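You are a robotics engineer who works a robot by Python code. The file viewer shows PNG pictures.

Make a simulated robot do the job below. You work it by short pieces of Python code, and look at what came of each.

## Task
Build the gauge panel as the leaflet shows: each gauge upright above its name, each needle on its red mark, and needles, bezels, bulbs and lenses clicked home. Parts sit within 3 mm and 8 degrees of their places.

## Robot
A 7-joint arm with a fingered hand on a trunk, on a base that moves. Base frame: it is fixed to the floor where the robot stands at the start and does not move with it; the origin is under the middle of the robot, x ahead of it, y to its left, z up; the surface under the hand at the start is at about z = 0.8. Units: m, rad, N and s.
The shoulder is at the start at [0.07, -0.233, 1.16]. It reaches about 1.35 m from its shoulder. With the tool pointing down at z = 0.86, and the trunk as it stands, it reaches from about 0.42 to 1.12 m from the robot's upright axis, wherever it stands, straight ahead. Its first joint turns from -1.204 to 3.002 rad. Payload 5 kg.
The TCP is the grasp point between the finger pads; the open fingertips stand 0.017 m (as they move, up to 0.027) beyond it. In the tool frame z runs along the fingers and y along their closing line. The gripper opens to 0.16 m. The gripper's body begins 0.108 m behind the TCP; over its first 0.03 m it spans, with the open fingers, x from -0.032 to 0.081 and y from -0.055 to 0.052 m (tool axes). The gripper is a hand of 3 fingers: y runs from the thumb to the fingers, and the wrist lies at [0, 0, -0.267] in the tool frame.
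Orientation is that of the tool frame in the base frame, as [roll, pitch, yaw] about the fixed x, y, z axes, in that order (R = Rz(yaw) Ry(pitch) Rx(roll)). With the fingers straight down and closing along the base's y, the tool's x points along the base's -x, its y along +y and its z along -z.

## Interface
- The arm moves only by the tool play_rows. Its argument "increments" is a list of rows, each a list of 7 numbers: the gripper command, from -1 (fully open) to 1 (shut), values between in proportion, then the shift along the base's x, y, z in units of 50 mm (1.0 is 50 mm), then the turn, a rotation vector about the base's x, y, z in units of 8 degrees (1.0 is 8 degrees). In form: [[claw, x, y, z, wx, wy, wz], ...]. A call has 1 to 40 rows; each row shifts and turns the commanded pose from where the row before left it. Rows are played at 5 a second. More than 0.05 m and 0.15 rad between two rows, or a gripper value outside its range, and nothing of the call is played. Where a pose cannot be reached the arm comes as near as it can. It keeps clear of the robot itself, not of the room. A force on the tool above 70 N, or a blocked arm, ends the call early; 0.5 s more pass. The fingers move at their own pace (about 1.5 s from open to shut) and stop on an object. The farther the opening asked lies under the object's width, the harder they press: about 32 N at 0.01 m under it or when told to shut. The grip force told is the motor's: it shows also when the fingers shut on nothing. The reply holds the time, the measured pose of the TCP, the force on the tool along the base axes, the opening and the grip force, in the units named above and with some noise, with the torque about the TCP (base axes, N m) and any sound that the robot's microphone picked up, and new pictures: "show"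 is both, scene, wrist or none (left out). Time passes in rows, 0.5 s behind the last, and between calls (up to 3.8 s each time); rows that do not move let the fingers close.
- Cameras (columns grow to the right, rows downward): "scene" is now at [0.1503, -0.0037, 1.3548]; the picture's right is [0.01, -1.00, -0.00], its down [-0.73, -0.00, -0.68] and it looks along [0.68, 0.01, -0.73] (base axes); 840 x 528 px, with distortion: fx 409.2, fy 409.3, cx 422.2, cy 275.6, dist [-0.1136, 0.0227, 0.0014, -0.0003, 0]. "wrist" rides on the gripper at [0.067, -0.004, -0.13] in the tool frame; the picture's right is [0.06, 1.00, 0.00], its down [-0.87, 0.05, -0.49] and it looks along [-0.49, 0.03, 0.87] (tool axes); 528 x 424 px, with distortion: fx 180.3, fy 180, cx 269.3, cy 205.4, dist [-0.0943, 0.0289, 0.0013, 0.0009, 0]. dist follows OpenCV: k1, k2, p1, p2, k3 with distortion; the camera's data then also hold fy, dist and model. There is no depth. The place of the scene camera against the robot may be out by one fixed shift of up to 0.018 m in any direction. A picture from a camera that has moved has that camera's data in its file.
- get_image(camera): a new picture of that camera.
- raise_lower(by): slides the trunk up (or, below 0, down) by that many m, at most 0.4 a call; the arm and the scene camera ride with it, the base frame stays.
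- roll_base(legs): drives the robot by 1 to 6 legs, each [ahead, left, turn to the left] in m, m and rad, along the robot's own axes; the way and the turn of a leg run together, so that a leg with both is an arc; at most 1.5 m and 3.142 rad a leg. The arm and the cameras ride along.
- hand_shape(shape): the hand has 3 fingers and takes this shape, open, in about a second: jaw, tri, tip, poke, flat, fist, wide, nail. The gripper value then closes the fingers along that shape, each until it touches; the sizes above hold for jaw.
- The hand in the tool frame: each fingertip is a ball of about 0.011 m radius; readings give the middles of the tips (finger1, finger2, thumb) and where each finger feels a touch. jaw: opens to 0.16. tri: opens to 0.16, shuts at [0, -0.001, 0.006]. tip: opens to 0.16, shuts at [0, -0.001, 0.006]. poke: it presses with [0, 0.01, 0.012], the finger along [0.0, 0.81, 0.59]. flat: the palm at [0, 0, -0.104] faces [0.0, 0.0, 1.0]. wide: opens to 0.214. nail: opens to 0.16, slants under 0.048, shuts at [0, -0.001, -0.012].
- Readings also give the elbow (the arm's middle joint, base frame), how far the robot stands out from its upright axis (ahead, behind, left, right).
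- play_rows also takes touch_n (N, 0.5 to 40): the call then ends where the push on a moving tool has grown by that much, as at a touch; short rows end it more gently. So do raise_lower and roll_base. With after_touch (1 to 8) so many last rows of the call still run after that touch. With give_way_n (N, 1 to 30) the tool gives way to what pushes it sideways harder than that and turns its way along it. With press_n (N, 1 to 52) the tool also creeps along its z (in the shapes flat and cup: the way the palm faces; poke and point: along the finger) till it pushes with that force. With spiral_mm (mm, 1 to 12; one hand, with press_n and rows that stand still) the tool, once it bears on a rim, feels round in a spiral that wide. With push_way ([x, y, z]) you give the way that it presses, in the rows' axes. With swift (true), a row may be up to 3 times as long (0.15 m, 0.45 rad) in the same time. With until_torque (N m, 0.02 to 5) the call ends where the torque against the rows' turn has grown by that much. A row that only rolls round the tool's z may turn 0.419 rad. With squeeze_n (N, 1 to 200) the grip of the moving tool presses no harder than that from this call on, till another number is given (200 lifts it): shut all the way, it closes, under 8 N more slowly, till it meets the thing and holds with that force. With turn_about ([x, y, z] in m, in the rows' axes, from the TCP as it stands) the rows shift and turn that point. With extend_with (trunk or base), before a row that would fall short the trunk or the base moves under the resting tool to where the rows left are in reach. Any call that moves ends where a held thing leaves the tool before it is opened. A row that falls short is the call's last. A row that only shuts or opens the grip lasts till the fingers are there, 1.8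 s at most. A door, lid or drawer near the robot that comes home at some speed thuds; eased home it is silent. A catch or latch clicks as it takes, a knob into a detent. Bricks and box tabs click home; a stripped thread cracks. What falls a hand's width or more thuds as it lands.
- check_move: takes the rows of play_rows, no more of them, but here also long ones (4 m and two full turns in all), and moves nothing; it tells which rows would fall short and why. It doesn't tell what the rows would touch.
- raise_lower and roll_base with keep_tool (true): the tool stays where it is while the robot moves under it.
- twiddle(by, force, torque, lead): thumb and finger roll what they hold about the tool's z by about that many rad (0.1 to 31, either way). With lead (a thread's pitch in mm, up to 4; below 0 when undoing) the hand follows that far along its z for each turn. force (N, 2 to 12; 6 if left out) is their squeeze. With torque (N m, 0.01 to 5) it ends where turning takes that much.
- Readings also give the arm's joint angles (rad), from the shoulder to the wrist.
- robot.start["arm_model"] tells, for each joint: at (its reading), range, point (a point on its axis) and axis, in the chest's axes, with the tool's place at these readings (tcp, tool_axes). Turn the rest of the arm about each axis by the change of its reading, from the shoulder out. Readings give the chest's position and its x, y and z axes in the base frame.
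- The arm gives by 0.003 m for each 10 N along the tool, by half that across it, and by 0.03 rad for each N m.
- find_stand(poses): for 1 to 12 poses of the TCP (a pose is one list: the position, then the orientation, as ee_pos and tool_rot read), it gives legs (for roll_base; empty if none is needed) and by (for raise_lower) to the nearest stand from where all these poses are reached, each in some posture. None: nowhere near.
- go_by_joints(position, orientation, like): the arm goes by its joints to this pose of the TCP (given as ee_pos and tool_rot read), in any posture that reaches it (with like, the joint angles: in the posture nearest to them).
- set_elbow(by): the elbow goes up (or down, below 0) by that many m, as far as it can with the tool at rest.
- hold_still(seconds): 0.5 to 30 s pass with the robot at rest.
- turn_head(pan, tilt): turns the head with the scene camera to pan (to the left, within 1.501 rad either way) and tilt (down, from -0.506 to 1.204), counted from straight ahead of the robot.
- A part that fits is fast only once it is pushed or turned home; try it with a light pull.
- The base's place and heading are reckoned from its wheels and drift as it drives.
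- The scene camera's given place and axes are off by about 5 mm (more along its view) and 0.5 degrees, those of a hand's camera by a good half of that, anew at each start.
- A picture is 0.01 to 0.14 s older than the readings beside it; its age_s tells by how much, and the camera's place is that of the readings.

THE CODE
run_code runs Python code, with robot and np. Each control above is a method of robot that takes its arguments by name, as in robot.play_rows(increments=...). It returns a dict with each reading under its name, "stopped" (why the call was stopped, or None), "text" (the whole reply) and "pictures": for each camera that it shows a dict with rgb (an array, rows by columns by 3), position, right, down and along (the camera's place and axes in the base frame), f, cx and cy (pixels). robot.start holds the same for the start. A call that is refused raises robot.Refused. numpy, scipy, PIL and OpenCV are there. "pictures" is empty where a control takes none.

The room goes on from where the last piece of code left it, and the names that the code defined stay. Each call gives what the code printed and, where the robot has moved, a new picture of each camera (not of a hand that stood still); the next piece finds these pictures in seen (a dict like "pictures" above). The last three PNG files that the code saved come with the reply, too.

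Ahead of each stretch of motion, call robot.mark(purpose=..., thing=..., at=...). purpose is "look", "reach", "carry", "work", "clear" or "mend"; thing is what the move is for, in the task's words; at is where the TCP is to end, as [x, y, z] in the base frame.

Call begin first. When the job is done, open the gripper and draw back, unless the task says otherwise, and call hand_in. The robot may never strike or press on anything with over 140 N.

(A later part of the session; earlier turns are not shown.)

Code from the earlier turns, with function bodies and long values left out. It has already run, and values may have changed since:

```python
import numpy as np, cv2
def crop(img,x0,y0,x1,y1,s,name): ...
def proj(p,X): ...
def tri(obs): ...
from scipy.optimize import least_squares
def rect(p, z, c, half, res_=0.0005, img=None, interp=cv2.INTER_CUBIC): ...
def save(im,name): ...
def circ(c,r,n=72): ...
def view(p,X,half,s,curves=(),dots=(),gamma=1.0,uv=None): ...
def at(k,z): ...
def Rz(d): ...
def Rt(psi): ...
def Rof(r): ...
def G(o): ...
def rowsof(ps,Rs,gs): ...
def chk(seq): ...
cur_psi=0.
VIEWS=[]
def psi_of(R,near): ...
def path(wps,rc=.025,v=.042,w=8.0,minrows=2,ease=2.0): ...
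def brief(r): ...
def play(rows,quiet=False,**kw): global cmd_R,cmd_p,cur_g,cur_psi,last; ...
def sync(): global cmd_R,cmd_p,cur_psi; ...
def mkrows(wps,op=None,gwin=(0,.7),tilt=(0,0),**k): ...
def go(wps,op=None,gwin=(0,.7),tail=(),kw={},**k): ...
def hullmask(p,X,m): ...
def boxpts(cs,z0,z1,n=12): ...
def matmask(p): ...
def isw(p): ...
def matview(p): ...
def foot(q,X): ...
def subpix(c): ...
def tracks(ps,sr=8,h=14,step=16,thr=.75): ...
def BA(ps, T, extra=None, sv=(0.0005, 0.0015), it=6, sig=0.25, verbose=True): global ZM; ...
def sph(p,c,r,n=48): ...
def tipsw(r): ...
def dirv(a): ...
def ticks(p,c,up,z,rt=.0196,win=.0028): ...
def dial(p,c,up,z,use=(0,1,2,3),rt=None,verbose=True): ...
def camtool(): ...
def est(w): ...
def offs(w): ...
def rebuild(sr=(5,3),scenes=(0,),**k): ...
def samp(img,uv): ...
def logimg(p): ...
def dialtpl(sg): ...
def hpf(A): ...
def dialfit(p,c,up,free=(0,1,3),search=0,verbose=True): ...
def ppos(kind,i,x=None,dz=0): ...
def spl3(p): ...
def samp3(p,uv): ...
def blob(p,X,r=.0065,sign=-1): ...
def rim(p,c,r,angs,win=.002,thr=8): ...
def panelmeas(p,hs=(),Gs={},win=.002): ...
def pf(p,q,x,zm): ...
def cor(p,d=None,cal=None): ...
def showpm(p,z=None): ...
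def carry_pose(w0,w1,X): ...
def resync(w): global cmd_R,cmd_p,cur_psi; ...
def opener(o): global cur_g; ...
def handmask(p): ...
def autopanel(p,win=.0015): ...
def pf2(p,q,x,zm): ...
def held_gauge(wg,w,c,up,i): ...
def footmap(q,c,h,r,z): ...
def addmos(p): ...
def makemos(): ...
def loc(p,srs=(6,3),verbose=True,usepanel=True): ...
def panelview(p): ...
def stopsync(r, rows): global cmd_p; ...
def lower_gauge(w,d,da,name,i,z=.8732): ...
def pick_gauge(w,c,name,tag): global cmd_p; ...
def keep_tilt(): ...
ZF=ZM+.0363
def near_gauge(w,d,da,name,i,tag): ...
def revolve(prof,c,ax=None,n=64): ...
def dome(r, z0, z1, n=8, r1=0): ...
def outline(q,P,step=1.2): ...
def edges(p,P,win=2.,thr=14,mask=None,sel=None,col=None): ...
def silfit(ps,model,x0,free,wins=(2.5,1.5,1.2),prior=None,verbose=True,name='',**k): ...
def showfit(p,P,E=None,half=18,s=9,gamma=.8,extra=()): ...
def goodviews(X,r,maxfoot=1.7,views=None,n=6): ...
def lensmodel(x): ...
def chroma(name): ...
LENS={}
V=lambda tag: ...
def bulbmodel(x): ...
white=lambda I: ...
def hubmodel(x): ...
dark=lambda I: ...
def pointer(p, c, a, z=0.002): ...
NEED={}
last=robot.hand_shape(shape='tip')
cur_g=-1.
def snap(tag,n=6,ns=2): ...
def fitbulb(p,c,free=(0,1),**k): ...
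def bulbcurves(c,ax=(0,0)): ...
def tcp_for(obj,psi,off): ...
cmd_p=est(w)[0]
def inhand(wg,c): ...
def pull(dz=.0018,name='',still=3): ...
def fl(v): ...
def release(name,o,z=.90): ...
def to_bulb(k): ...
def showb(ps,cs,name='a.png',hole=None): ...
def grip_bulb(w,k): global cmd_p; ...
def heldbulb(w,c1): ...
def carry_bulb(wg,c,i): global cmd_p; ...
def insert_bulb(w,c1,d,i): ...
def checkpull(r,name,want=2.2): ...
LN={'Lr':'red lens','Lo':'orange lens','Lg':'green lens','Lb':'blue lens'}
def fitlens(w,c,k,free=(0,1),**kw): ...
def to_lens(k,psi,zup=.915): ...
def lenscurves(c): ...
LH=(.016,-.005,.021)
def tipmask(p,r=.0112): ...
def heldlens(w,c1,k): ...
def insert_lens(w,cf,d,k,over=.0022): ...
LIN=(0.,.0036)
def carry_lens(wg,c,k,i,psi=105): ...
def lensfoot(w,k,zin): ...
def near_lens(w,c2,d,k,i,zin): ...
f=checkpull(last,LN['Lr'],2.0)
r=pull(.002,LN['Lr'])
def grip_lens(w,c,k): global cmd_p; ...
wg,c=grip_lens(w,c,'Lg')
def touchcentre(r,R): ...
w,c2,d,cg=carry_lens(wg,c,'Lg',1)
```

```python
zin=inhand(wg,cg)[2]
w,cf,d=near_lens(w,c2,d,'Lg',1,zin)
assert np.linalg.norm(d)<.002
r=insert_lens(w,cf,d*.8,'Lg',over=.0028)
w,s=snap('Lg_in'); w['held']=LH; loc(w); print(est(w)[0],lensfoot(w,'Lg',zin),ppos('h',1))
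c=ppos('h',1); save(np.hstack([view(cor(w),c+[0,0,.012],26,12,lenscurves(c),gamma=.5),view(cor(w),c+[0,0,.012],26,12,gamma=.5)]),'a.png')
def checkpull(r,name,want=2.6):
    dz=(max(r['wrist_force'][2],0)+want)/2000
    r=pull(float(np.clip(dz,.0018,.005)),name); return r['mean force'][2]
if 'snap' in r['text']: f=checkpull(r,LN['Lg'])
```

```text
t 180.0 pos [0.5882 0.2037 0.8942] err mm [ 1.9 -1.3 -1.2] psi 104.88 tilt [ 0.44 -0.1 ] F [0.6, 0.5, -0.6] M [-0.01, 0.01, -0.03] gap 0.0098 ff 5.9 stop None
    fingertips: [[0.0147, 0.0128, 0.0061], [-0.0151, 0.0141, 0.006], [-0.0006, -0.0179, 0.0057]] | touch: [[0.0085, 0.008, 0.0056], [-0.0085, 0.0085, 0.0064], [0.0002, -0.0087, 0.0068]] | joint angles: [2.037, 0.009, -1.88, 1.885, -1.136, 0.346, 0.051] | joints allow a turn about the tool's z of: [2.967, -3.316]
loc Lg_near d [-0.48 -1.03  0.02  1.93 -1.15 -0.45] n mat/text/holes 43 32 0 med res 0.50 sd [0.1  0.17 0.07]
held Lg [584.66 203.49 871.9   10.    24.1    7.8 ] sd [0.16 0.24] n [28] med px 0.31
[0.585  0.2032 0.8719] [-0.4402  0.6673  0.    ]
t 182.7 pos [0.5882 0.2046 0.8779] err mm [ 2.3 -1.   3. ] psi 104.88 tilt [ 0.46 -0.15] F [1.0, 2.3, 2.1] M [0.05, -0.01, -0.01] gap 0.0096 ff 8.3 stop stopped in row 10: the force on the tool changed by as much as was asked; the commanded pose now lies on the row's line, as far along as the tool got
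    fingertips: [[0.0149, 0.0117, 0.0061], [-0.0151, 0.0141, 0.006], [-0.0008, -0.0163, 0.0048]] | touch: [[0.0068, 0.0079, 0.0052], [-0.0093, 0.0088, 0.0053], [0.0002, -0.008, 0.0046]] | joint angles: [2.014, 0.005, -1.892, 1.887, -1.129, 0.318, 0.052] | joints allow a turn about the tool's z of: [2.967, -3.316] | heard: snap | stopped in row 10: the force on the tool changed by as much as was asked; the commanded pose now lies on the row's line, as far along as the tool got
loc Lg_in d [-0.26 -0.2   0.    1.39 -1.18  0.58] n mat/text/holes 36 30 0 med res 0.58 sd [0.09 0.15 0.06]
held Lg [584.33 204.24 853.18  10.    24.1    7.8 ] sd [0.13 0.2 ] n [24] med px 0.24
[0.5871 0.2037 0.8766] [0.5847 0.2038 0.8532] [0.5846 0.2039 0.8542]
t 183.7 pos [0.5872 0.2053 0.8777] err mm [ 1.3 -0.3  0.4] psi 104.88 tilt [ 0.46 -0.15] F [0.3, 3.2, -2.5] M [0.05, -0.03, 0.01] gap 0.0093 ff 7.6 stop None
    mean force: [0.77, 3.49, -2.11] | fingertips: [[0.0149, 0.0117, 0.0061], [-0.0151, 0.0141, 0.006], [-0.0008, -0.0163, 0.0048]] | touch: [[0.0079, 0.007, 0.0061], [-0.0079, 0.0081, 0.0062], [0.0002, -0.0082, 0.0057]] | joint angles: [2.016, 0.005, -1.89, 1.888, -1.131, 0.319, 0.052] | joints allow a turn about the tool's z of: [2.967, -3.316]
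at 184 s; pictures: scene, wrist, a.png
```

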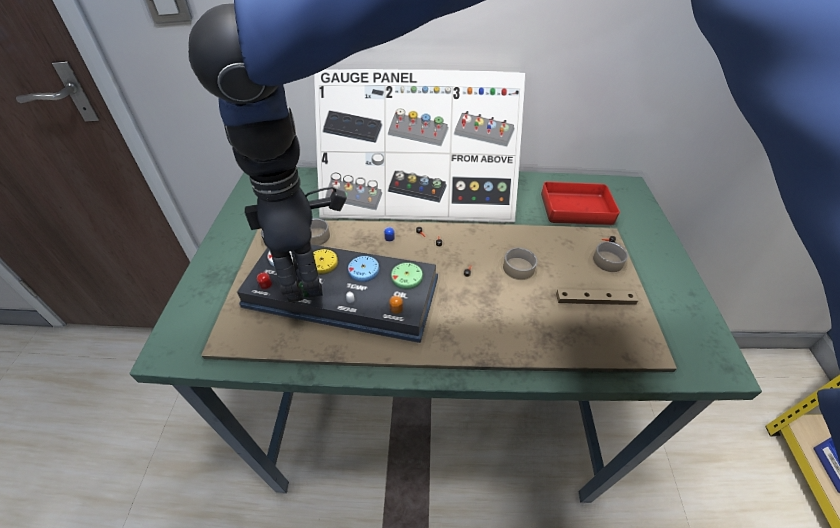

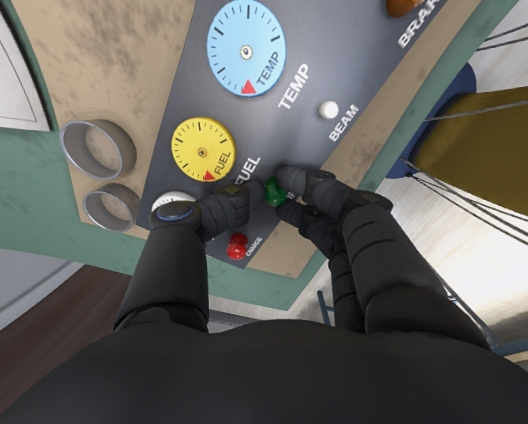

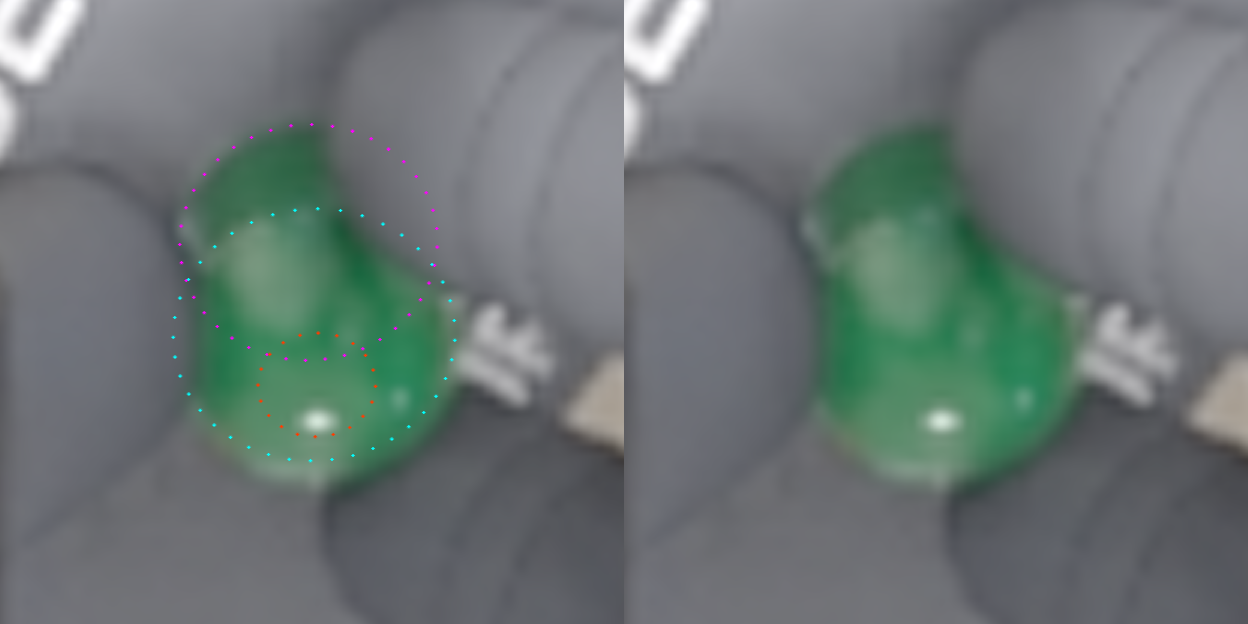

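```python
cmd_p[2]=last['ee_pos'][2]+.001
release(LN['Lg'],.026)
def grip_lens(w,c,k):
    c=(c+LENS[k][:3])/2
    off=cmd_p-est(w)[0]; tgt=tcp_for(np.r_[c[:2],.8332],cur_psi,LIN)+off*.7; print('offset mm',off*1e3)
    go([(tgt+[0,0,.018],cur_psi),(tgt,cur_psi)],v=.010,rc=.004,tilt=keep_tilt())
    r=play([[1,0,0,0,0,0,0]],squeeze_n=8)
    wg,s=snap(k+'_grip'); loc(wg); print('in hand',inhand(wg,c)); return wg,c
w,c=to_lens('Lb',105,.92)
assert np.linalg.norm(c-LENS['Lb'][:3])<.002
wg,c=grip_lens(w,c,'Lb')
assert last['finger_force']>5 and .005<last['finger_gap']<.013 and inhand(wg,c)[2]<.0238
w,c2,d,cg=carry_lens(wg,c,'Lb',2)
```

```text
t 184.9 pos [0.5872 0.2033 0.8783] err mm [ 1.3 -2.3 -0.4] psi 104.88 tilt [ 0.44 -0.1 ] F [0.0, 0.2, -0.1] M [-0.01, -0.01, -0.02] gap 0.0249 ff 0.0 stop None
    mean force: [-0.08, 0.95, -0.45] | fingertips: [[0.0149, 0.0235, 0.0067], [-0.0144, 0.0237, 0.0075], [0.0002, -0.025, 0.0051]] | joint angles: [2.016, 0.007, -1.89, 1.888, -1.133, 0.321, 0.052] | joints allow a turn about the tool's z of: [2.967, -3.316]
t 187.5 pos [0.7716 0.0782 0.8621] err mm [ 3.  -4.1  0.1] psi 104.88 tilt [ 0.44 -0.1 ] F [0.7, 0.3, 0.5] M [-0.01, 0.02, 0.03] gap 0.0271 ff 0.0 stop None
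    fingertips: [[0.0153, 0.0238, 0.0065], [-0.0144, 0.0237, 0.0075], [-0.0008, -0.0261, 0.0057]] | joint angles: [1.991, 0.155, -2.059, 1.642, -1.121, 0.379, -0.358] | joints allow a turn about the tool's z of: [3.491, -2.793]
loc Lb_hover d [-1.11 -0.97  0.26  0.19 -1.65 -1.05] n mat/text/holes 78 0 0 med res 0.43 sd [0.09 0.12 0.07]
Lb [765.39  81.49 812.79  10.    24.1    7.8 ] sd [0.11 0.1 ] n [55] med px 0.20
[0.7651 0.0814 0.8128] [-0.004   0.0035  0.0493]
offset mm [-1.1223  4.0279 -0.1076]
t 189.0 pos [0.7693 0.0839 0.8344] err mm [ 1.3 -1.3  1.3] psi 104.88 tilt [ 0.44 -0.1 ] F [-0.8, -0.6, -0.2] M [-0.01, -0.02, 0.0] gap 0.0271 ff 0.0 stop None
    fingertips: [[0.0153, 0.0238, 0.0065], [-0.0144, 0.0237, 0.0075], [-0.0008, -0.0261, 0.0057]] | joint angles: [1.963, 0.143, -2.077, 1.641, -1.094, 0.351, -0.346] | joints allow a turn about the tool's z of: [3.491, -2.793]
t 190.4 pos [0.7695 0.0841 0.8341] err mm [ 1.5 -1.1  1. ] psi 104.88 tilt [ 0.44 -0.1 ] F [-0.4, 0.1, 0.3] M [0.02, 0.02, -0.03] gap 0.0083 ff 7.9 stop None
    mean force: [-0.01, -0.13, 0.09] | fingertips: [[0.0153, 0.0147, 0.006], [-0.0157, 0.0115, 0.0061], [0.0003, -0.0161, 0.0048]] | touch: [[0.0079, 0.0097, 0.0051], [-0.0082, 0.0094, 0.0053], [0.0006, -0.006, 0.0041]] | joint angles: [1.962, 0.143, -2.077, 1.641, -1.094, 0.351, -0.346] | joints allow a turn about the tool's z of: [3.491, -2.793]
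loc Lb_grip d [-0.55 -1.2   1.05  1.75  0.19 -0.09] n mat/text/holes 58 0 0 med res 0.39 sd [0.14 0.12 0.08]
in hand [0.0012 0.0036 0.0208]
held Lb [765.53  82.61 812.79  10.    24.1    7.8 ] sd [0.08 0.11] n [28] med px 0.08
in hand [0.0001 0.0031 0.0208] [-0.      0.0039]
t 193.1 pos [0.5732 0.1303 0.8964] err mm [ 1.  -0.3  0.6] psi 104.88 tilt [ 0.34 -0.18] F [0.2, 0.8, 0.8] M [0.03, 0.01, 0.04] gap 0.008 ff 8.3 stop None
    fingertips: [[0.0155, 0.0137, 0.0062], [-0.0157, 0.0115, 0.0061], [0.0001, -0.016, 0.0055]] | touch: [[0.0082, 0.0102, 0.0057], [-0.0082, 0.0086, 0.0047], [0.0003, -0.0066, 0.0041]] | joint angles: [2.047, 0.136, -1.883, 2.033, -1.143, 0.309, 0.059] | joints allow a turn about the tool's z of: [2.967, -3.142]
loc Lb_over d [ 0.11  0.21 -0.33  3.47 -0.76  0.94] n mat/text/holes 61 26 0 med res 0.71 sd [0.09 0.1  0.04]
held Lb [568.49 127.51 875.77  10.    24.1    7.8 ] sd [0.11 0.16] n [27] med px 0.26
lens foot [0.5686 0.1281 0.8758] [0.5685 0.1275 0.8758] [0.0005 0.0038 0.0208] [0.0005 0.0036] shift [-0.0072  1.8528  0.    ]
at 193 s; pictures: scene, wrist, a.png
```

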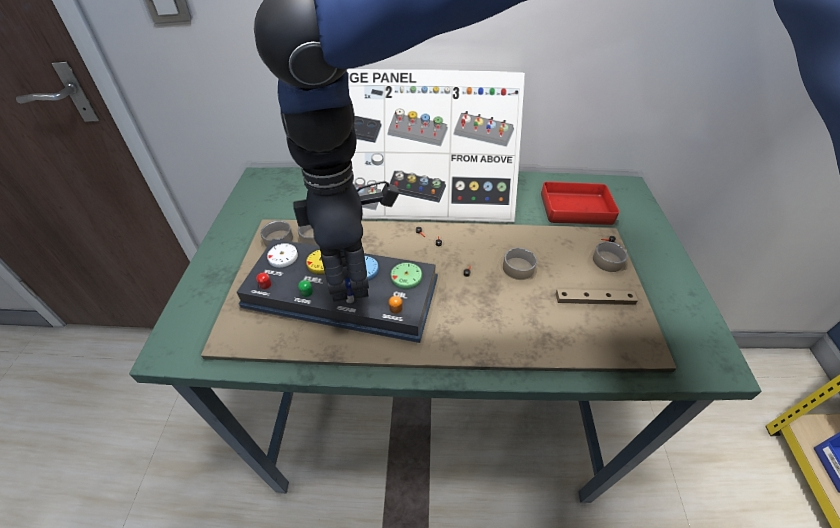

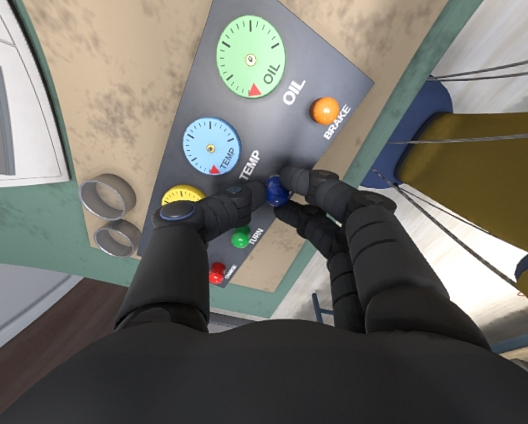

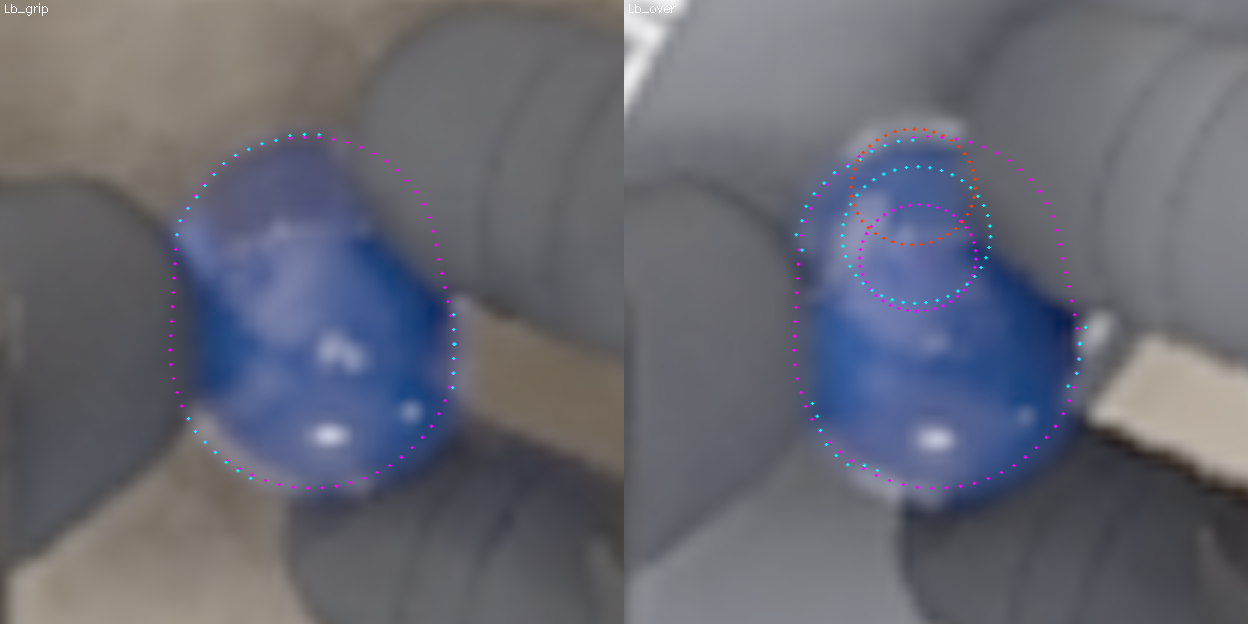

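```python
r=insert_lens(w,c2,d*.75,'Lb',over=.0028)
w,s=snap('Lb_in'); w['held']=LH; loc(w); zin=inhand(wg,cg)[2]; print(est(w)[0],lensfoot(w,'Lb',zin),ppos('h',2))
if r['stopped']: cmd_p[2]=last['ee_pos'][2]
if 'snap' in r['text']: f=checkpull(r,LN['Lb'])
DIAL={}
for i in range(4):
    X=ppos('G',i,dz=.0117); res_=[]
    for p in goodviews(X,.026,1.15,views=VIEWS[20:],n=6):
        c_,u_,_,sc=dialfit(p,X,-12.5,search=1,verbose=False); c3,u3,_,sc3=dialfit(p,c_,u_,free=(0,1,2,3),verbose=False)
        res_.append(np.r_[(c_-X)[:2]*1e3,u_,sc,c3[2]]); print(i,p['tag'],res_[-1])
    DIAL[i]=np.median(res_,0)
print(DIAL)
```

```text
t 195.9 pos [0.5734 0.1311 0.8746] err mm [ 1.2 -0.9  3.2] psi 104.88 tilt [ 0.44 -0.1 ] F [-3.5, 2.0, 1.5] M [0.01, 0.03, -0.03] gap 0.0079 ff 8.5 stop None
    fingertips: [[0.015, 0.0157, 0.0059], [-0.0161, 0.0134, 0.0071], [0.0008, -0.015, 0.0044]] | touch: [[0.0078, 0.0102, 0.0054], [-0.009, 0.0083, 0.0065], [-0.0001, -0.005, 0.0026]] | joint angles: [2.025, 0.126, -1.909, 2.026, -1.122, 0.281, 0.058] | joints allow a turn about the tool's z of: [2.967, -3.142] | heard: pop, snap
loc Lb_in d [-0.26 -0.82  1.52  1.24 -1.09 -0.93] n mat/text/holes 54 25 0 med res 0.71 sd [0.08 0.1  0.1 ]
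held Lb [568.93 130.13 854.    10.    24.1    7.8 ] sd [0.12 0.14] n [26] med px 0.19
[0.5731 0.1305 0.8748] [0.5688 0.1298 0.854 ] [0.5685 0.1296 0.8542]
t 197.0 pos [0.5729 0.131  0.8751] err mm [ 0.7 -1.   1.6] psi 104.88 tilt [ 0.44 -0.1 ] F [-1.5, 4.6, -3.4] M [-0.02, 0.03, -0.05] gap 0.0075 ff 8.0 stop None
    mean force: [-1.4, 4.5, -2.42] | fingertips: [[0.0149, 0.0145, 0.0057], [-0.0161, 0.0134, 0.0071], [0.0001, -0.015, 0.0051]] | touch: [[0.008, 0.0099, 0.0053], [-0.0096, 0.0095, 0.0069], [0.0007, -0.0064, 0.0027]] | joint angles: [2.025, 0.127, -1.908, 2.03, -1.124, 0.279, 0.061] | joints allow a turn about the tool's z of: [2.967, -3.142]
0 Lr_in [ -0.7223  -1.1028 -11.8901   0.933    0.8652]
0 Lr_near [ -0.6355  -0.9102 -11.9264   0.9353   0.8664]
0 Lr_over [ -0.5515  -0.8019 -11.8413   0.9403   0.8656]
1 b0_pull [ -0.0664   0.1504 -11.4374   0.9363   0.866 ]
1 b0_in [ -0.1246   0.1122 -11.437    0.9395   0.866 ]
1 Lg_in [ -0.1043  -0.4283 -11.2332   0.9343   0.8657]
1 Lr_near [  0.1972   0.0582 -11.4262   0.9367   0.8656]
1 Lr_over [  0.2507   0.0944 -11.4567   0.9398   0.8659]
1 b0_over [  0.0014   0.1972 -11.4391   0.9361   0.8662]
2 b1_in2 [ -0.4515   0.2888 -15.2534   0.9477   0.8658]
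2 Lb_in [ -0.2962  -0.2178 -15.1239   0.943    0.8659]
2 b1_in [ -0.3787   0.2931 -15.2524   0.9442   0.8659]
2 Lg_near [ -0.0905   0.2198 -15.1279   0.942    0.866 ]
2 Lg_over [ -0.0483   0.1821 -15.1389   0.945    0.866 ]
2 b1_over [ -0.3528   0.2008 -15.2856   0.9366   0.8659]
3 Lo_in [ -0.1254  -0.4719 -10.699    0.9396   0.8657]
3 Lb_over [ -0.1291  -0.1873 -10.6642   0.9492   0.8662]
3 b2_over [ -0.5177  -0.154  -10.6267   0.9458   0.8658]
3 Lo_over [ -0.0985  -0.4441 -10.6583   0.9418   0.8661]
{0: array([ -0.6355,  -0.9102, -11.8901,   0.9353,   0.8656]), 1: array([ -0.0325,   0.1033, -11.4372,   0.9365,   0.8659]), 2: array([ -0.3245,   0.2103, -15.1956,   0.9436,   0.8659]), 3: array([ -0.1272,  -0.3157, -10.6613,   0.9438,   0.866 ])}
at 197 s; pictures: scene, wrist
```

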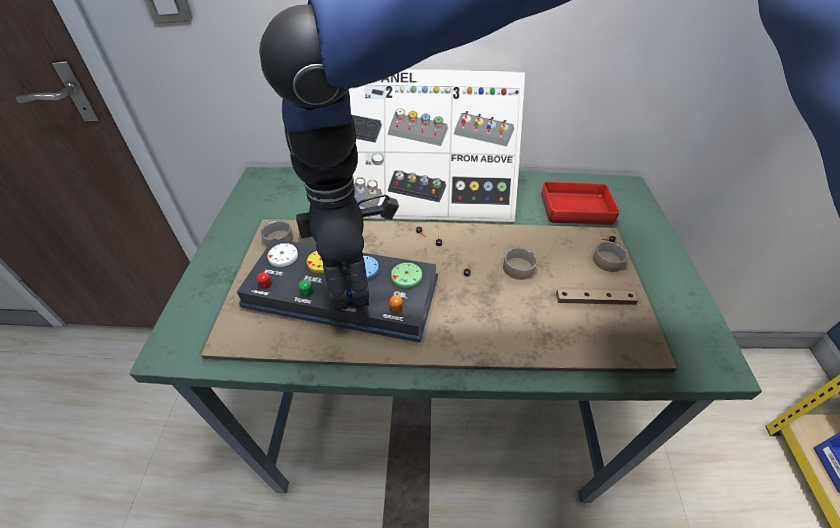

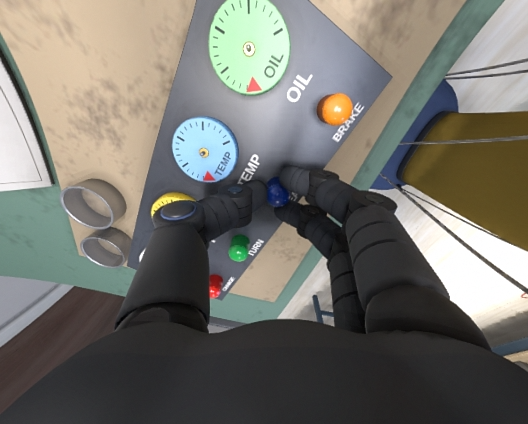

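```python
robot.mark(purpose='work',thing=LN['Lb'],at=fl(cmd_p))
r=play([[cur_g,-.0004/.05,.0014/.05,.0005/.05,0,0,0]]+[[cur_g,0,0,0,0,0,0]]*3)
w,s=snap('Lb_pull'); w['held']=LH; loc(w); print(est(w)[0],lensfoot(w,'Lb',zin),ppos('h',2))
c=ppos('h',2); save(np.hstack([view(cor(p),c+[0,0,.012],26,12,lenscurves(c),gamma=.5) for p in (V('Lb_in'),w)]),'a.png')
```

```text
t 197.9 pos [0.573  0.1313 0.8752] err mm [ 1.2 -2.1  1.2] psi 104.88 tilt [ 0.44 -0.1 ] F [-0.5, 1.6, -4.8] M [0.02, 0.01, -0.03] gap 0.0074 ff 8.2 stop None
    mean force: [-1.05, 2.1, -5.03] | fingertips: [[0.0149, 0.0145, 0.0057], [-0.0161, 0.0134, 0.0071], [0.0001, -0.015, 0.0051]] | touch: [[0.0082, 0.0087, 0.0049], [-0.0089, 0.0086, 0.0059], [0.0014, -0.0067, 0.0027]] | joint angles: [2.026, 0.126, -1.908, 2.03, -1.124, 0.281, 0.061] | joints allow a turn about the tool's z of: [2.967, -3.142]
loc Lb_pull d [-0.86 -0.25  0.05  1.32 -2.17 -0.6 ] n mat/text/holes 57 25 0 med res 0.75 sd [0.09 0.11 0.1 ]
held Lb [568.77 130.06 854.36  10.    24.1    7.8 ] sd [0.11 0.11] n [25] med px 0.13
[0.5725 0.131  0.8752] [0.5691 0.1302 0.8544] [0.5685 0.1296 0.8542]
at 198 s; pictures: scene, wrist, a.png
```

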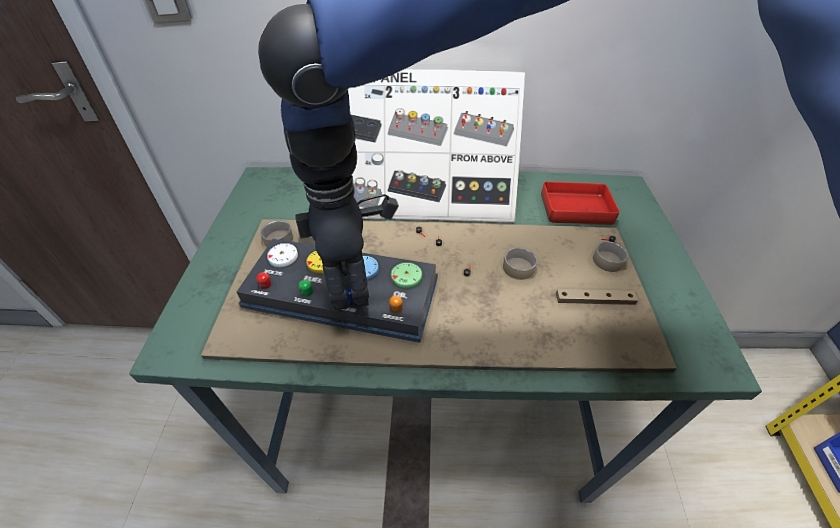

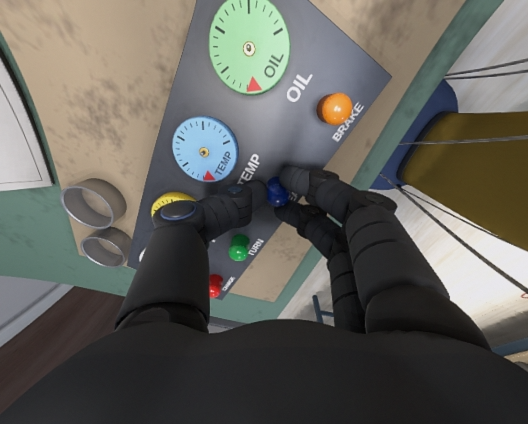

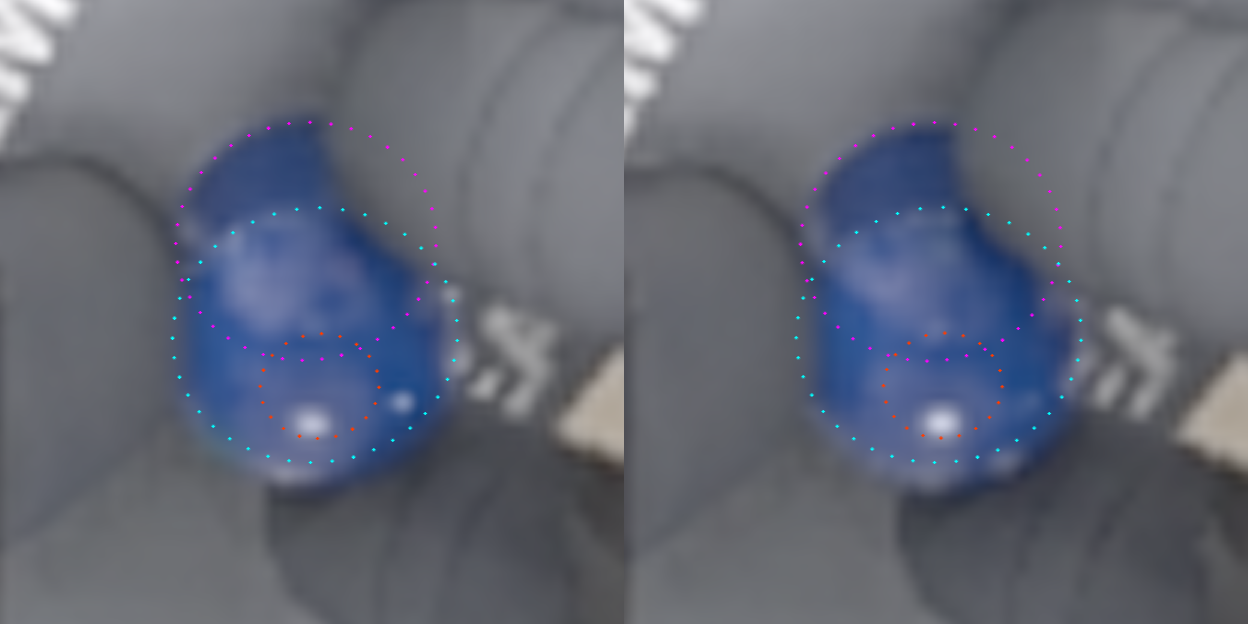

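```python
r=play([[cur_g,-.0005/.05,.0011/.05,-.0005/.05,0,0,0]]+[[cur_g,0,0,0,0,0,0]]*3)
for tag,i in (('b0_in',1),('b1_in',2)):
    p=V(tag); X=ppos('G',i,dz=.0117)+np.r_[DIAL[i][:2]*1e-3,0]; c_,u_,_,_=dialfit(p,X,DIAL[i][2],verbose=False)
ims=[]
for tag,i in (('grn_rel',3),('b2_over',2),('Lo_in',3),('Lr_in',0),('grn_grip',None),('yel_stop',2)):
    p=V(tag); X=ppos('G',i,dz=.0117)+np.r_[DIAL[i][:2]*1e-3,0] if i is not None else np.array([.7239,-.2529,ZF])
    c_,u_,_,_=dialfit(p,X,DIAL[i][2] if i is not None else 31,verbose=False)
    ims.append(view(cor(p),c_,10,21,[circ(c_,.004,24),circ(c_+[0,0,.006],.0015,12)],gamma=1))
save(np.vstack([np.hstack(ims[:3]),np.hstack(ims[3:])]),'a.png')
s=VIEWS[-1][1]; loc(s); X=ppos('G',3,dz=.0117); save(view(cor(s),X,10,30,[circ(X,.004,24),circ(X+[0,0,.006],.0015,12)]),'b.png')
```

```text
t 198.8 pos [0.573  0.1317 0.8751] err mm [ 1.7 -2.8  1.6] psi 104.88 tilt [ 0.33 -0.13] F [0.0, -2.6, -3.9] M [0.01, -0.04, 0.01] gap 0.0074 ff 7.8 stop None
    mean force: [-0.21, -1.9, -3.72] | fingertips: [[0.0154, 0.015, 0.0068], [-0.0161, 0.0134, 0.0071], [0.0001, -0.015, 0.0051]] | touch: [[0.0092, 0.0096, 0.0048], [-0.0075, 0.0084, 0.0046], [-0.0003, -0.0061, 0.0041]] | joint angles: [2.026, 0.124, -1.906, 2.028, -1.126, 0.281, 0.061] | joints allow a turn about the tool's z of: [2.967, -3.142]
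loc Lb_pull d [ 0.19  0.37  0.13 -0.43  0.29 -0.25] n mat/text/holes 309 0 0 med res 0.26 sd [0.18 0.18 0.14]
at 199 s; pictures: scene, wrist, a.png, b.png
```

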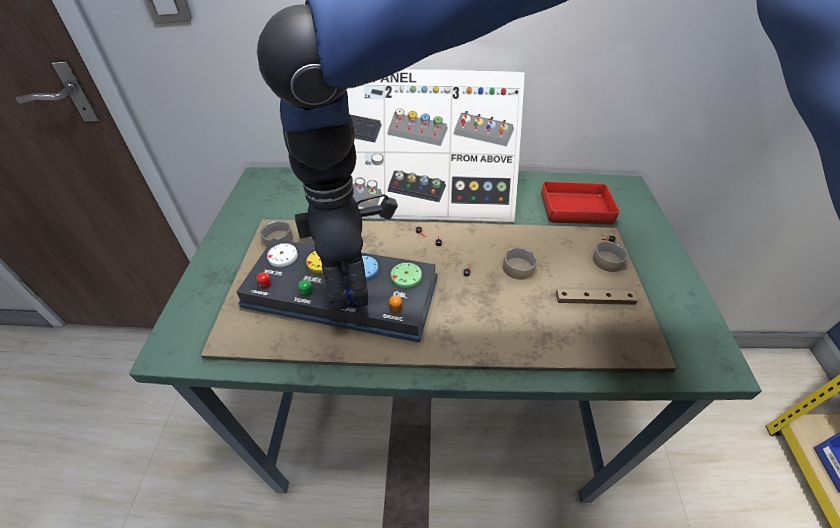

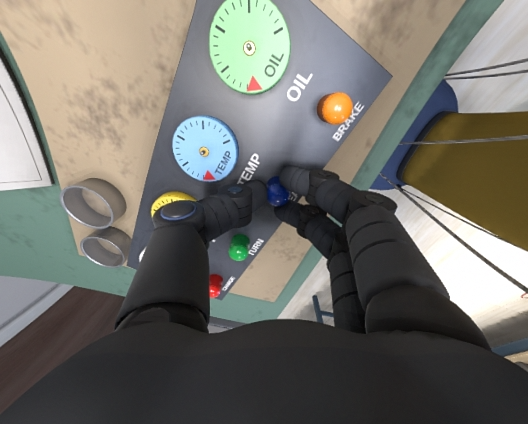

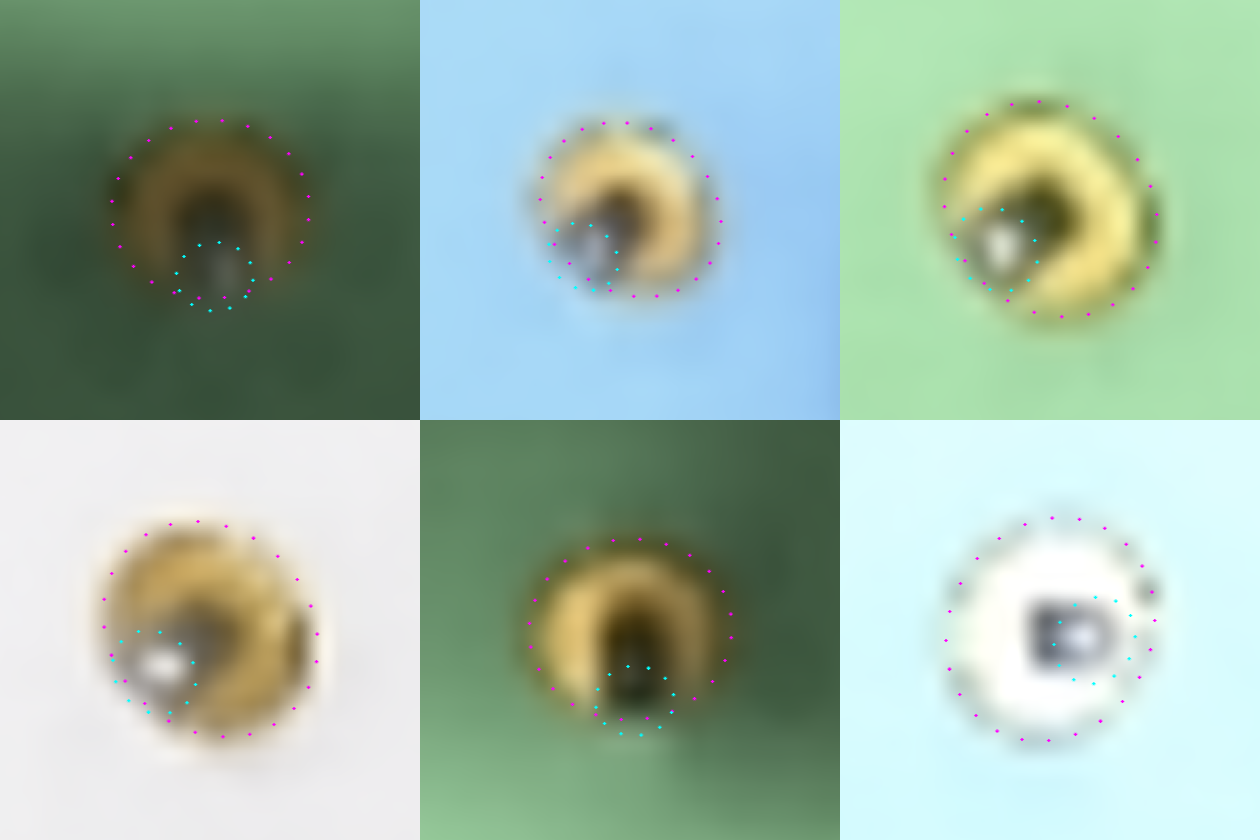

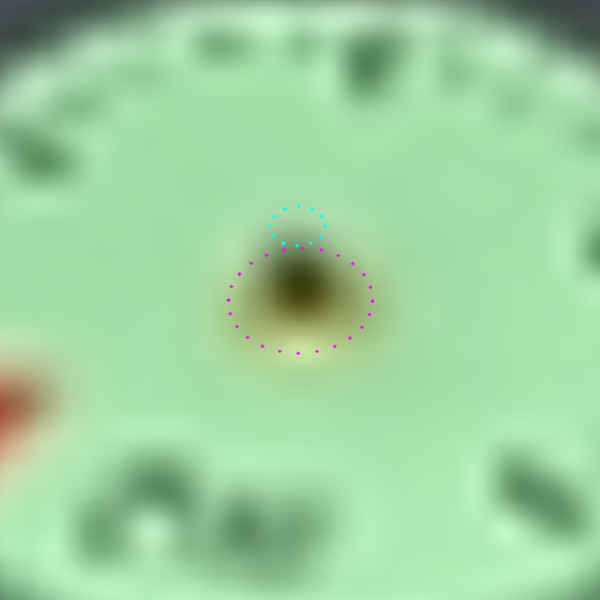

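```python
release(LN['Lb'],.026); cmd_p=np.array(last['ee_pos'])-[.0006,0,0]
NP={'n3':-24.2,'n2':0.9,'n1':-145.2,'n4':85.9}
NIN=(-.0075,.0005)
def psi_for(pointer,alpha): return (pointer-180+alpha+90)%360-90
h=NEED['n2'][0][:3]; psi=psi_for(NP['n2'],-160); t=tcp_for(h,psi,NIN); print(psi,t)
robot.mark(purpose='reach',thing='needle',at=fl([t[0],t[1],.815]))
r=go([((cmd_p[0],cmd_p[1],.915),cur_psi),((t[0],t[1],.915),psi)],op=.05,gwin=(.5,1),rc=.022,tilt=(0,0))
last=robot.hand_shape(shape='nail'); cur_g=-1.; brief(last)
r=go([((t[0],t[1],.850),psi)],op=.022,gwin=(0,.25),v=.009,tilt=keep_tilt())
w,s=snap('n2_hover'); loc(w); print(est(w)[0],offs(w),w['waits']); crop(w['rgb'],132,100,396,312,5,'a.png')
print(robot.check_move(increments=[[cur_g,0,0,0,0,0,0]])['text'])
loc(s); q=cor(s); save(view(q,est(w)[0]+[0,0,.04],50,11,gamma=.5),'b.png')
```

```text
t 200.9 pos [0.5729 0.1317 0.8747] err mm [ 1.6 -2.8  1.2] psi 104.88 tilt [ 0.44 -0.1 ] F [0.0, 0.3, 0.2] M [0.01, 0.0, 0.01] gap 0.0258 ff 0.0 stop None
    mean force: [0.56, -0.5, 0.13] | fingertips: [[0.0148, 0.0237, 0.0056], [-0.0152, 0.0246, 0.0072], [-0.0001, -0.0252, 0.0045]] | joint angles: [2.025, 0.124, -1.908, 2.028, -1.126, 0.279, 0.061] | joints allow a turn about the tool's z of: [2.967, -3.142]
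20.899999999999977 [ 0.7405 -0.0208  0.8128]
t 204.0 pos [ 0.7403 -0.019   0.9138] err mm [-0.2  1.8 -1.2] psi 20.37 tilt [-0.27 -0.04] F [0.2, -0.2, 1.2] M [0.0, 0.0, 0.01] gap 0.0485 ff 0.0 stop None
    fingertips: [[0.014, 0.0358, 0.0076], [-0.0146, 0.0357, 0.0076], [-0.0007, -0.0381, 0.005]] | joint angles: [2.028, 0.351, -1.977, 1.806, -1.244, 0.353, 1.068] | joints allow a turn about the tool's z of: [1.92, -4.189]
t 204.9 pos [ 0.7401 -0.0192  0.9135] err mm [-0.4  1.6 -1.5] psi 20.66 tilt [-0.43 -0.1 ] F [-0.2, -0.2, 0.3] M [-0.01, -0.01, 0.01] gap 0.1589 ff 0.1 stop None
    fingertips: [[0.0154, 0.089, 0.0067], [-0.0143, 0.0909, 0.0062], [0.0004, -0.0891, 0.0061]] | joint angles: [2.028, 0.351, -1.979, 1.808, -1.244, 0.351, 1.066]
t 207.4 pos [ 0.7418 -0.02    0.8505] err mm [1.3 0.8 0.5] psi 20.66 tilt [-0.43 -0.1 ] F [0.2, -0.2, -0.5] M [-0.01, -0.01, -0.02] gap 0.0257 ff 0.0 stop None
    fingertips: [[0.0153, 0.0219, -0.0115], [-0.0156, 0.0215, -0.0119], [-0.0006, -0.0261, -0.0134]] | joint angles: [1.957, 0.342, -2.011, 1.803, -1.203, 0.274, 1.073] | joints allow a turn about the tool's z of: [1.92, -4.189]
loc n2_hover d [-1.3   0.05 -0.25  0.27  0.83 -2.07] n mat/text/holes 28 0 0 med res 0.59 sd [0.27 0.25 0.1 ]
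[ 0.7417 -0.0201  0.8513] (array([-0.0012, -0.0006, -0.0013]), np.float64(0.4131066252652431), array([-0.3106, -0.1959])) 2
every row is in reach
fingertips at the last pose, as now bent (base frame): [[0.719, -0.005, 0.862], [0.747, 0.006, 0.862], [0.75, -0.044, 0.863]]
loc n2_hover d [ 0.32  0.19  0.22 -0.26  0.5  -0.12] n mat/text/holes 312 0 0 med res 0.27 sd [0.18 0.19 0.14]
at 207 s; pictures: scene, wrist, a.png, b.png
```

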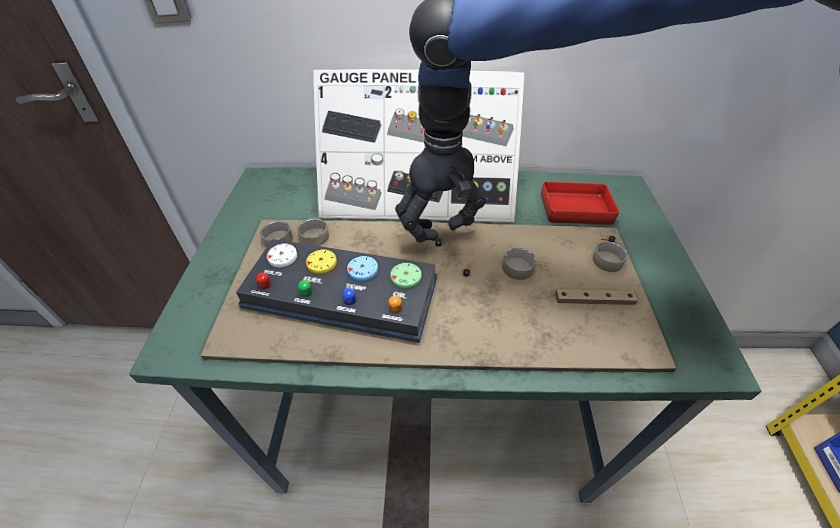

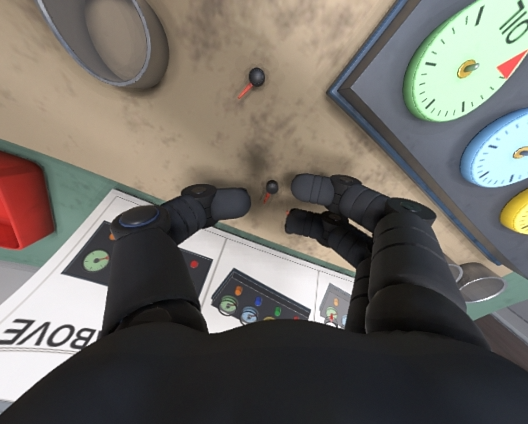

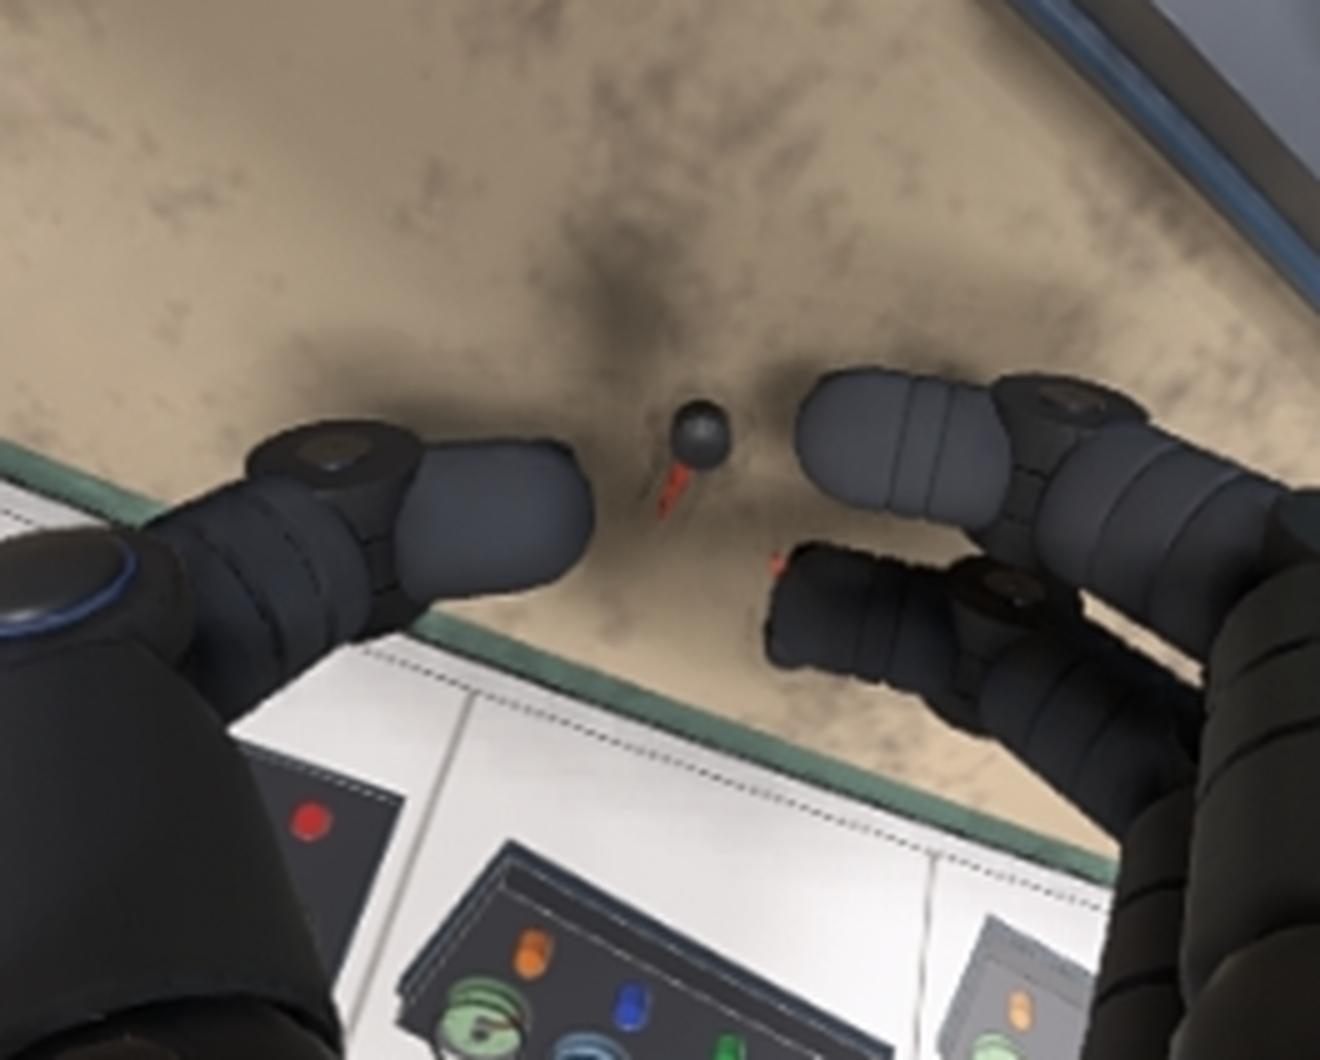

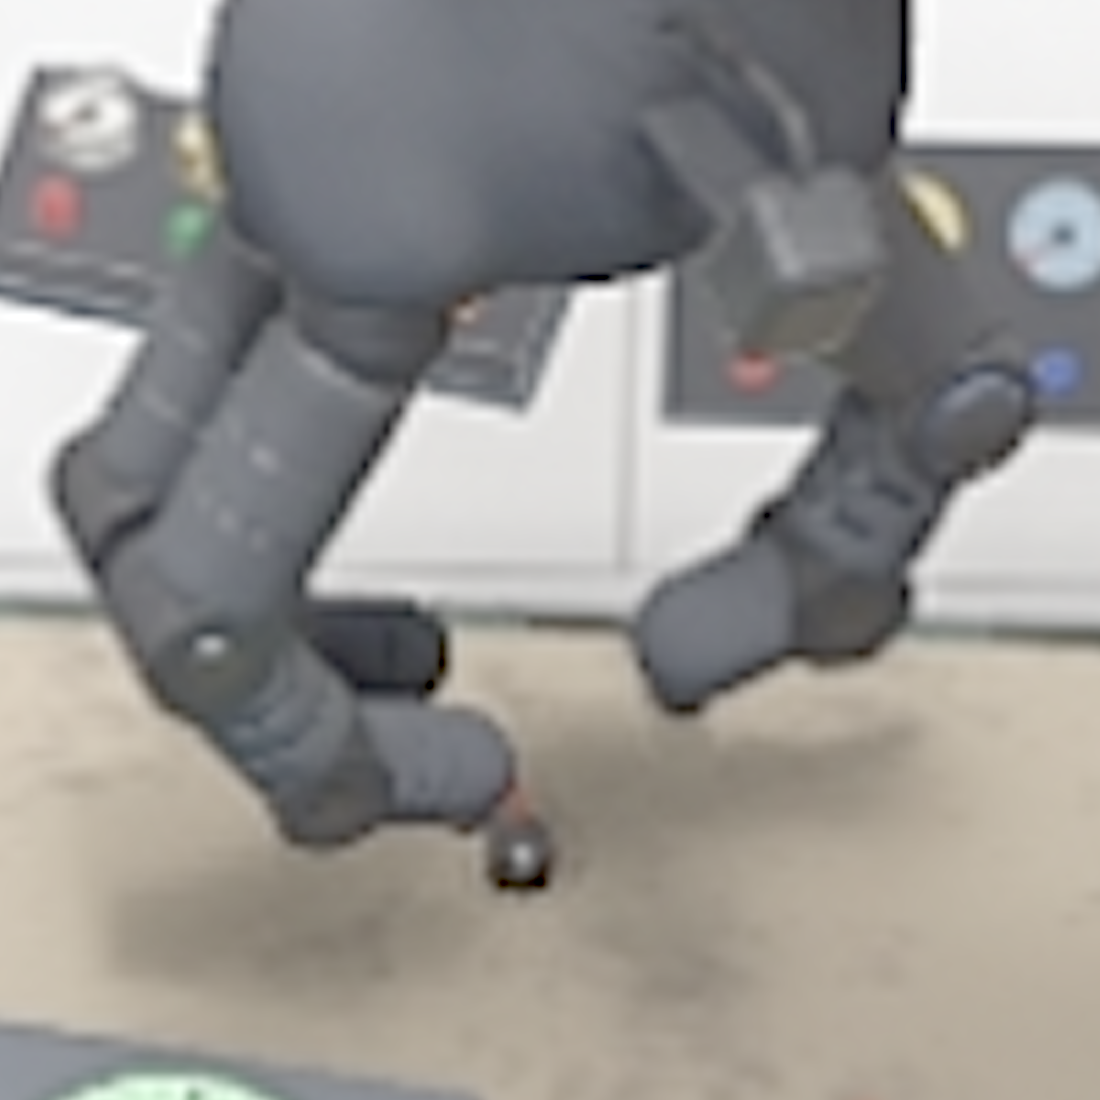

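```python
qw,qs=cor(w),cor(s); P_,R_=est(w); u0=proj(qs,P_+[0,0,.04])[0]
for nm,a,b in [('f1 dip',(345.5,179.5),(325,800)),('f1 pip',(412,208),(205,655)),('th ip',(198.5,190.5),(850,620)),('th mcp',(139,217),(975,410))]:
    X,e=tri([(qw,np.array(a)),(qs,u0+(np.array(b)-550)/11)]); print(nm,R_.T@(X-P_),e)
HS=[.0062,.0090,.0060,.0012]
def fithub(w,c,free=(0,1),**kw):
    kw.setdefault('thr',10); x,E=silfit([w],hubmodel,np.r_[c,HS],free,name='hub',col=dark,**kw); return x[:3],E[0]
h,E=fithub(w,NEED['n2'][0][:3]); print(NEED['n2'][0][:3],inhand(w,h),pointer(w,h,1,.002))
off=cmd_p-est(w)[0]; tgt=tcp_for(np.r_[h[:2],.8170],psi_of(R_,cur_psi),NIN)+off*.85
r=go([(tgt+[0,0,.02],cur_psi),(tgt,cur_psi)],v=.009,rc=.004,tilt=keep_tilt())
wa,s=snap('n2_at'); loc(wa); h2,E=fithub(wa,h); print(est(wa)[0],inhand(wa,h2))
save(showfit(wa,hubmodel(np.r_[h2,HS]),E,45,12,.5),'a.png')
```

```text
f1 dip [ 0.025   0.0482 -0.0197] [array([0.7 , 1.12]), array([0.37, 0.33])]
f1 pip [ 0.0262  0.0686 -0.0576] [array([0.55, 1.24]), array([0.2 , 0.33])]
th ip [ 0.0107 -0.0525 -0.0185] [array([0.7 , 0.13]), array([ 0.25, -0.06])]
th mcp [ 0.015  -0.0687 -0.0611] [array([-1.28,  0.78]), array([-0.19,  0.32])]
hub [747.45 -17.58 812.79   6.2    9.     6.     1.2 ] sd [0.09 0.08] n [36] med px 0.05
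[ 0.7473 -0.0176  0.8128] [-0.0062  0.0006  0.0385] 0.4900240299714172
t 209.0 pos [ 0.7414 -0.0192  0.8157] err mm [ 1.9  2.  -0.2] psi 20.66 tilt [-0.47  0.01] F [0.2, 0.2, -0.7] M [-0.01, 0.01, 0.0] gap 0.0224 ff 0.0 stop None
    fingertips: [[0.0158, 0.0207, -0.0119], [-0.0156, 0.0215, -0.0119], [-0.0002, -0.0226, -0.0127]] | joint angles: [1.918, 0.339, -2.032, 1.803, -1.175, 0.234, 1.077] | joints allow a turn about the tool's z of: [1.92, -4.189]
loc n2_at d [ 0.28  0.49 -0.33  0.29  0.4  -1.35] n mat/text/holes 18 0 0 med res 0.72 sd [0.16 0.15 0.1 ]
hub [747.4  -17.52 812.79   6.2    9.     6.     1.2 ] sd [0.1  0.08] n [36] med px 0.13
[ 0.7404 -0.0207  0.8168] [-0.0077  0.0005  0.004 ]
at 209 s; pictures: scene, wrist, a.png
```

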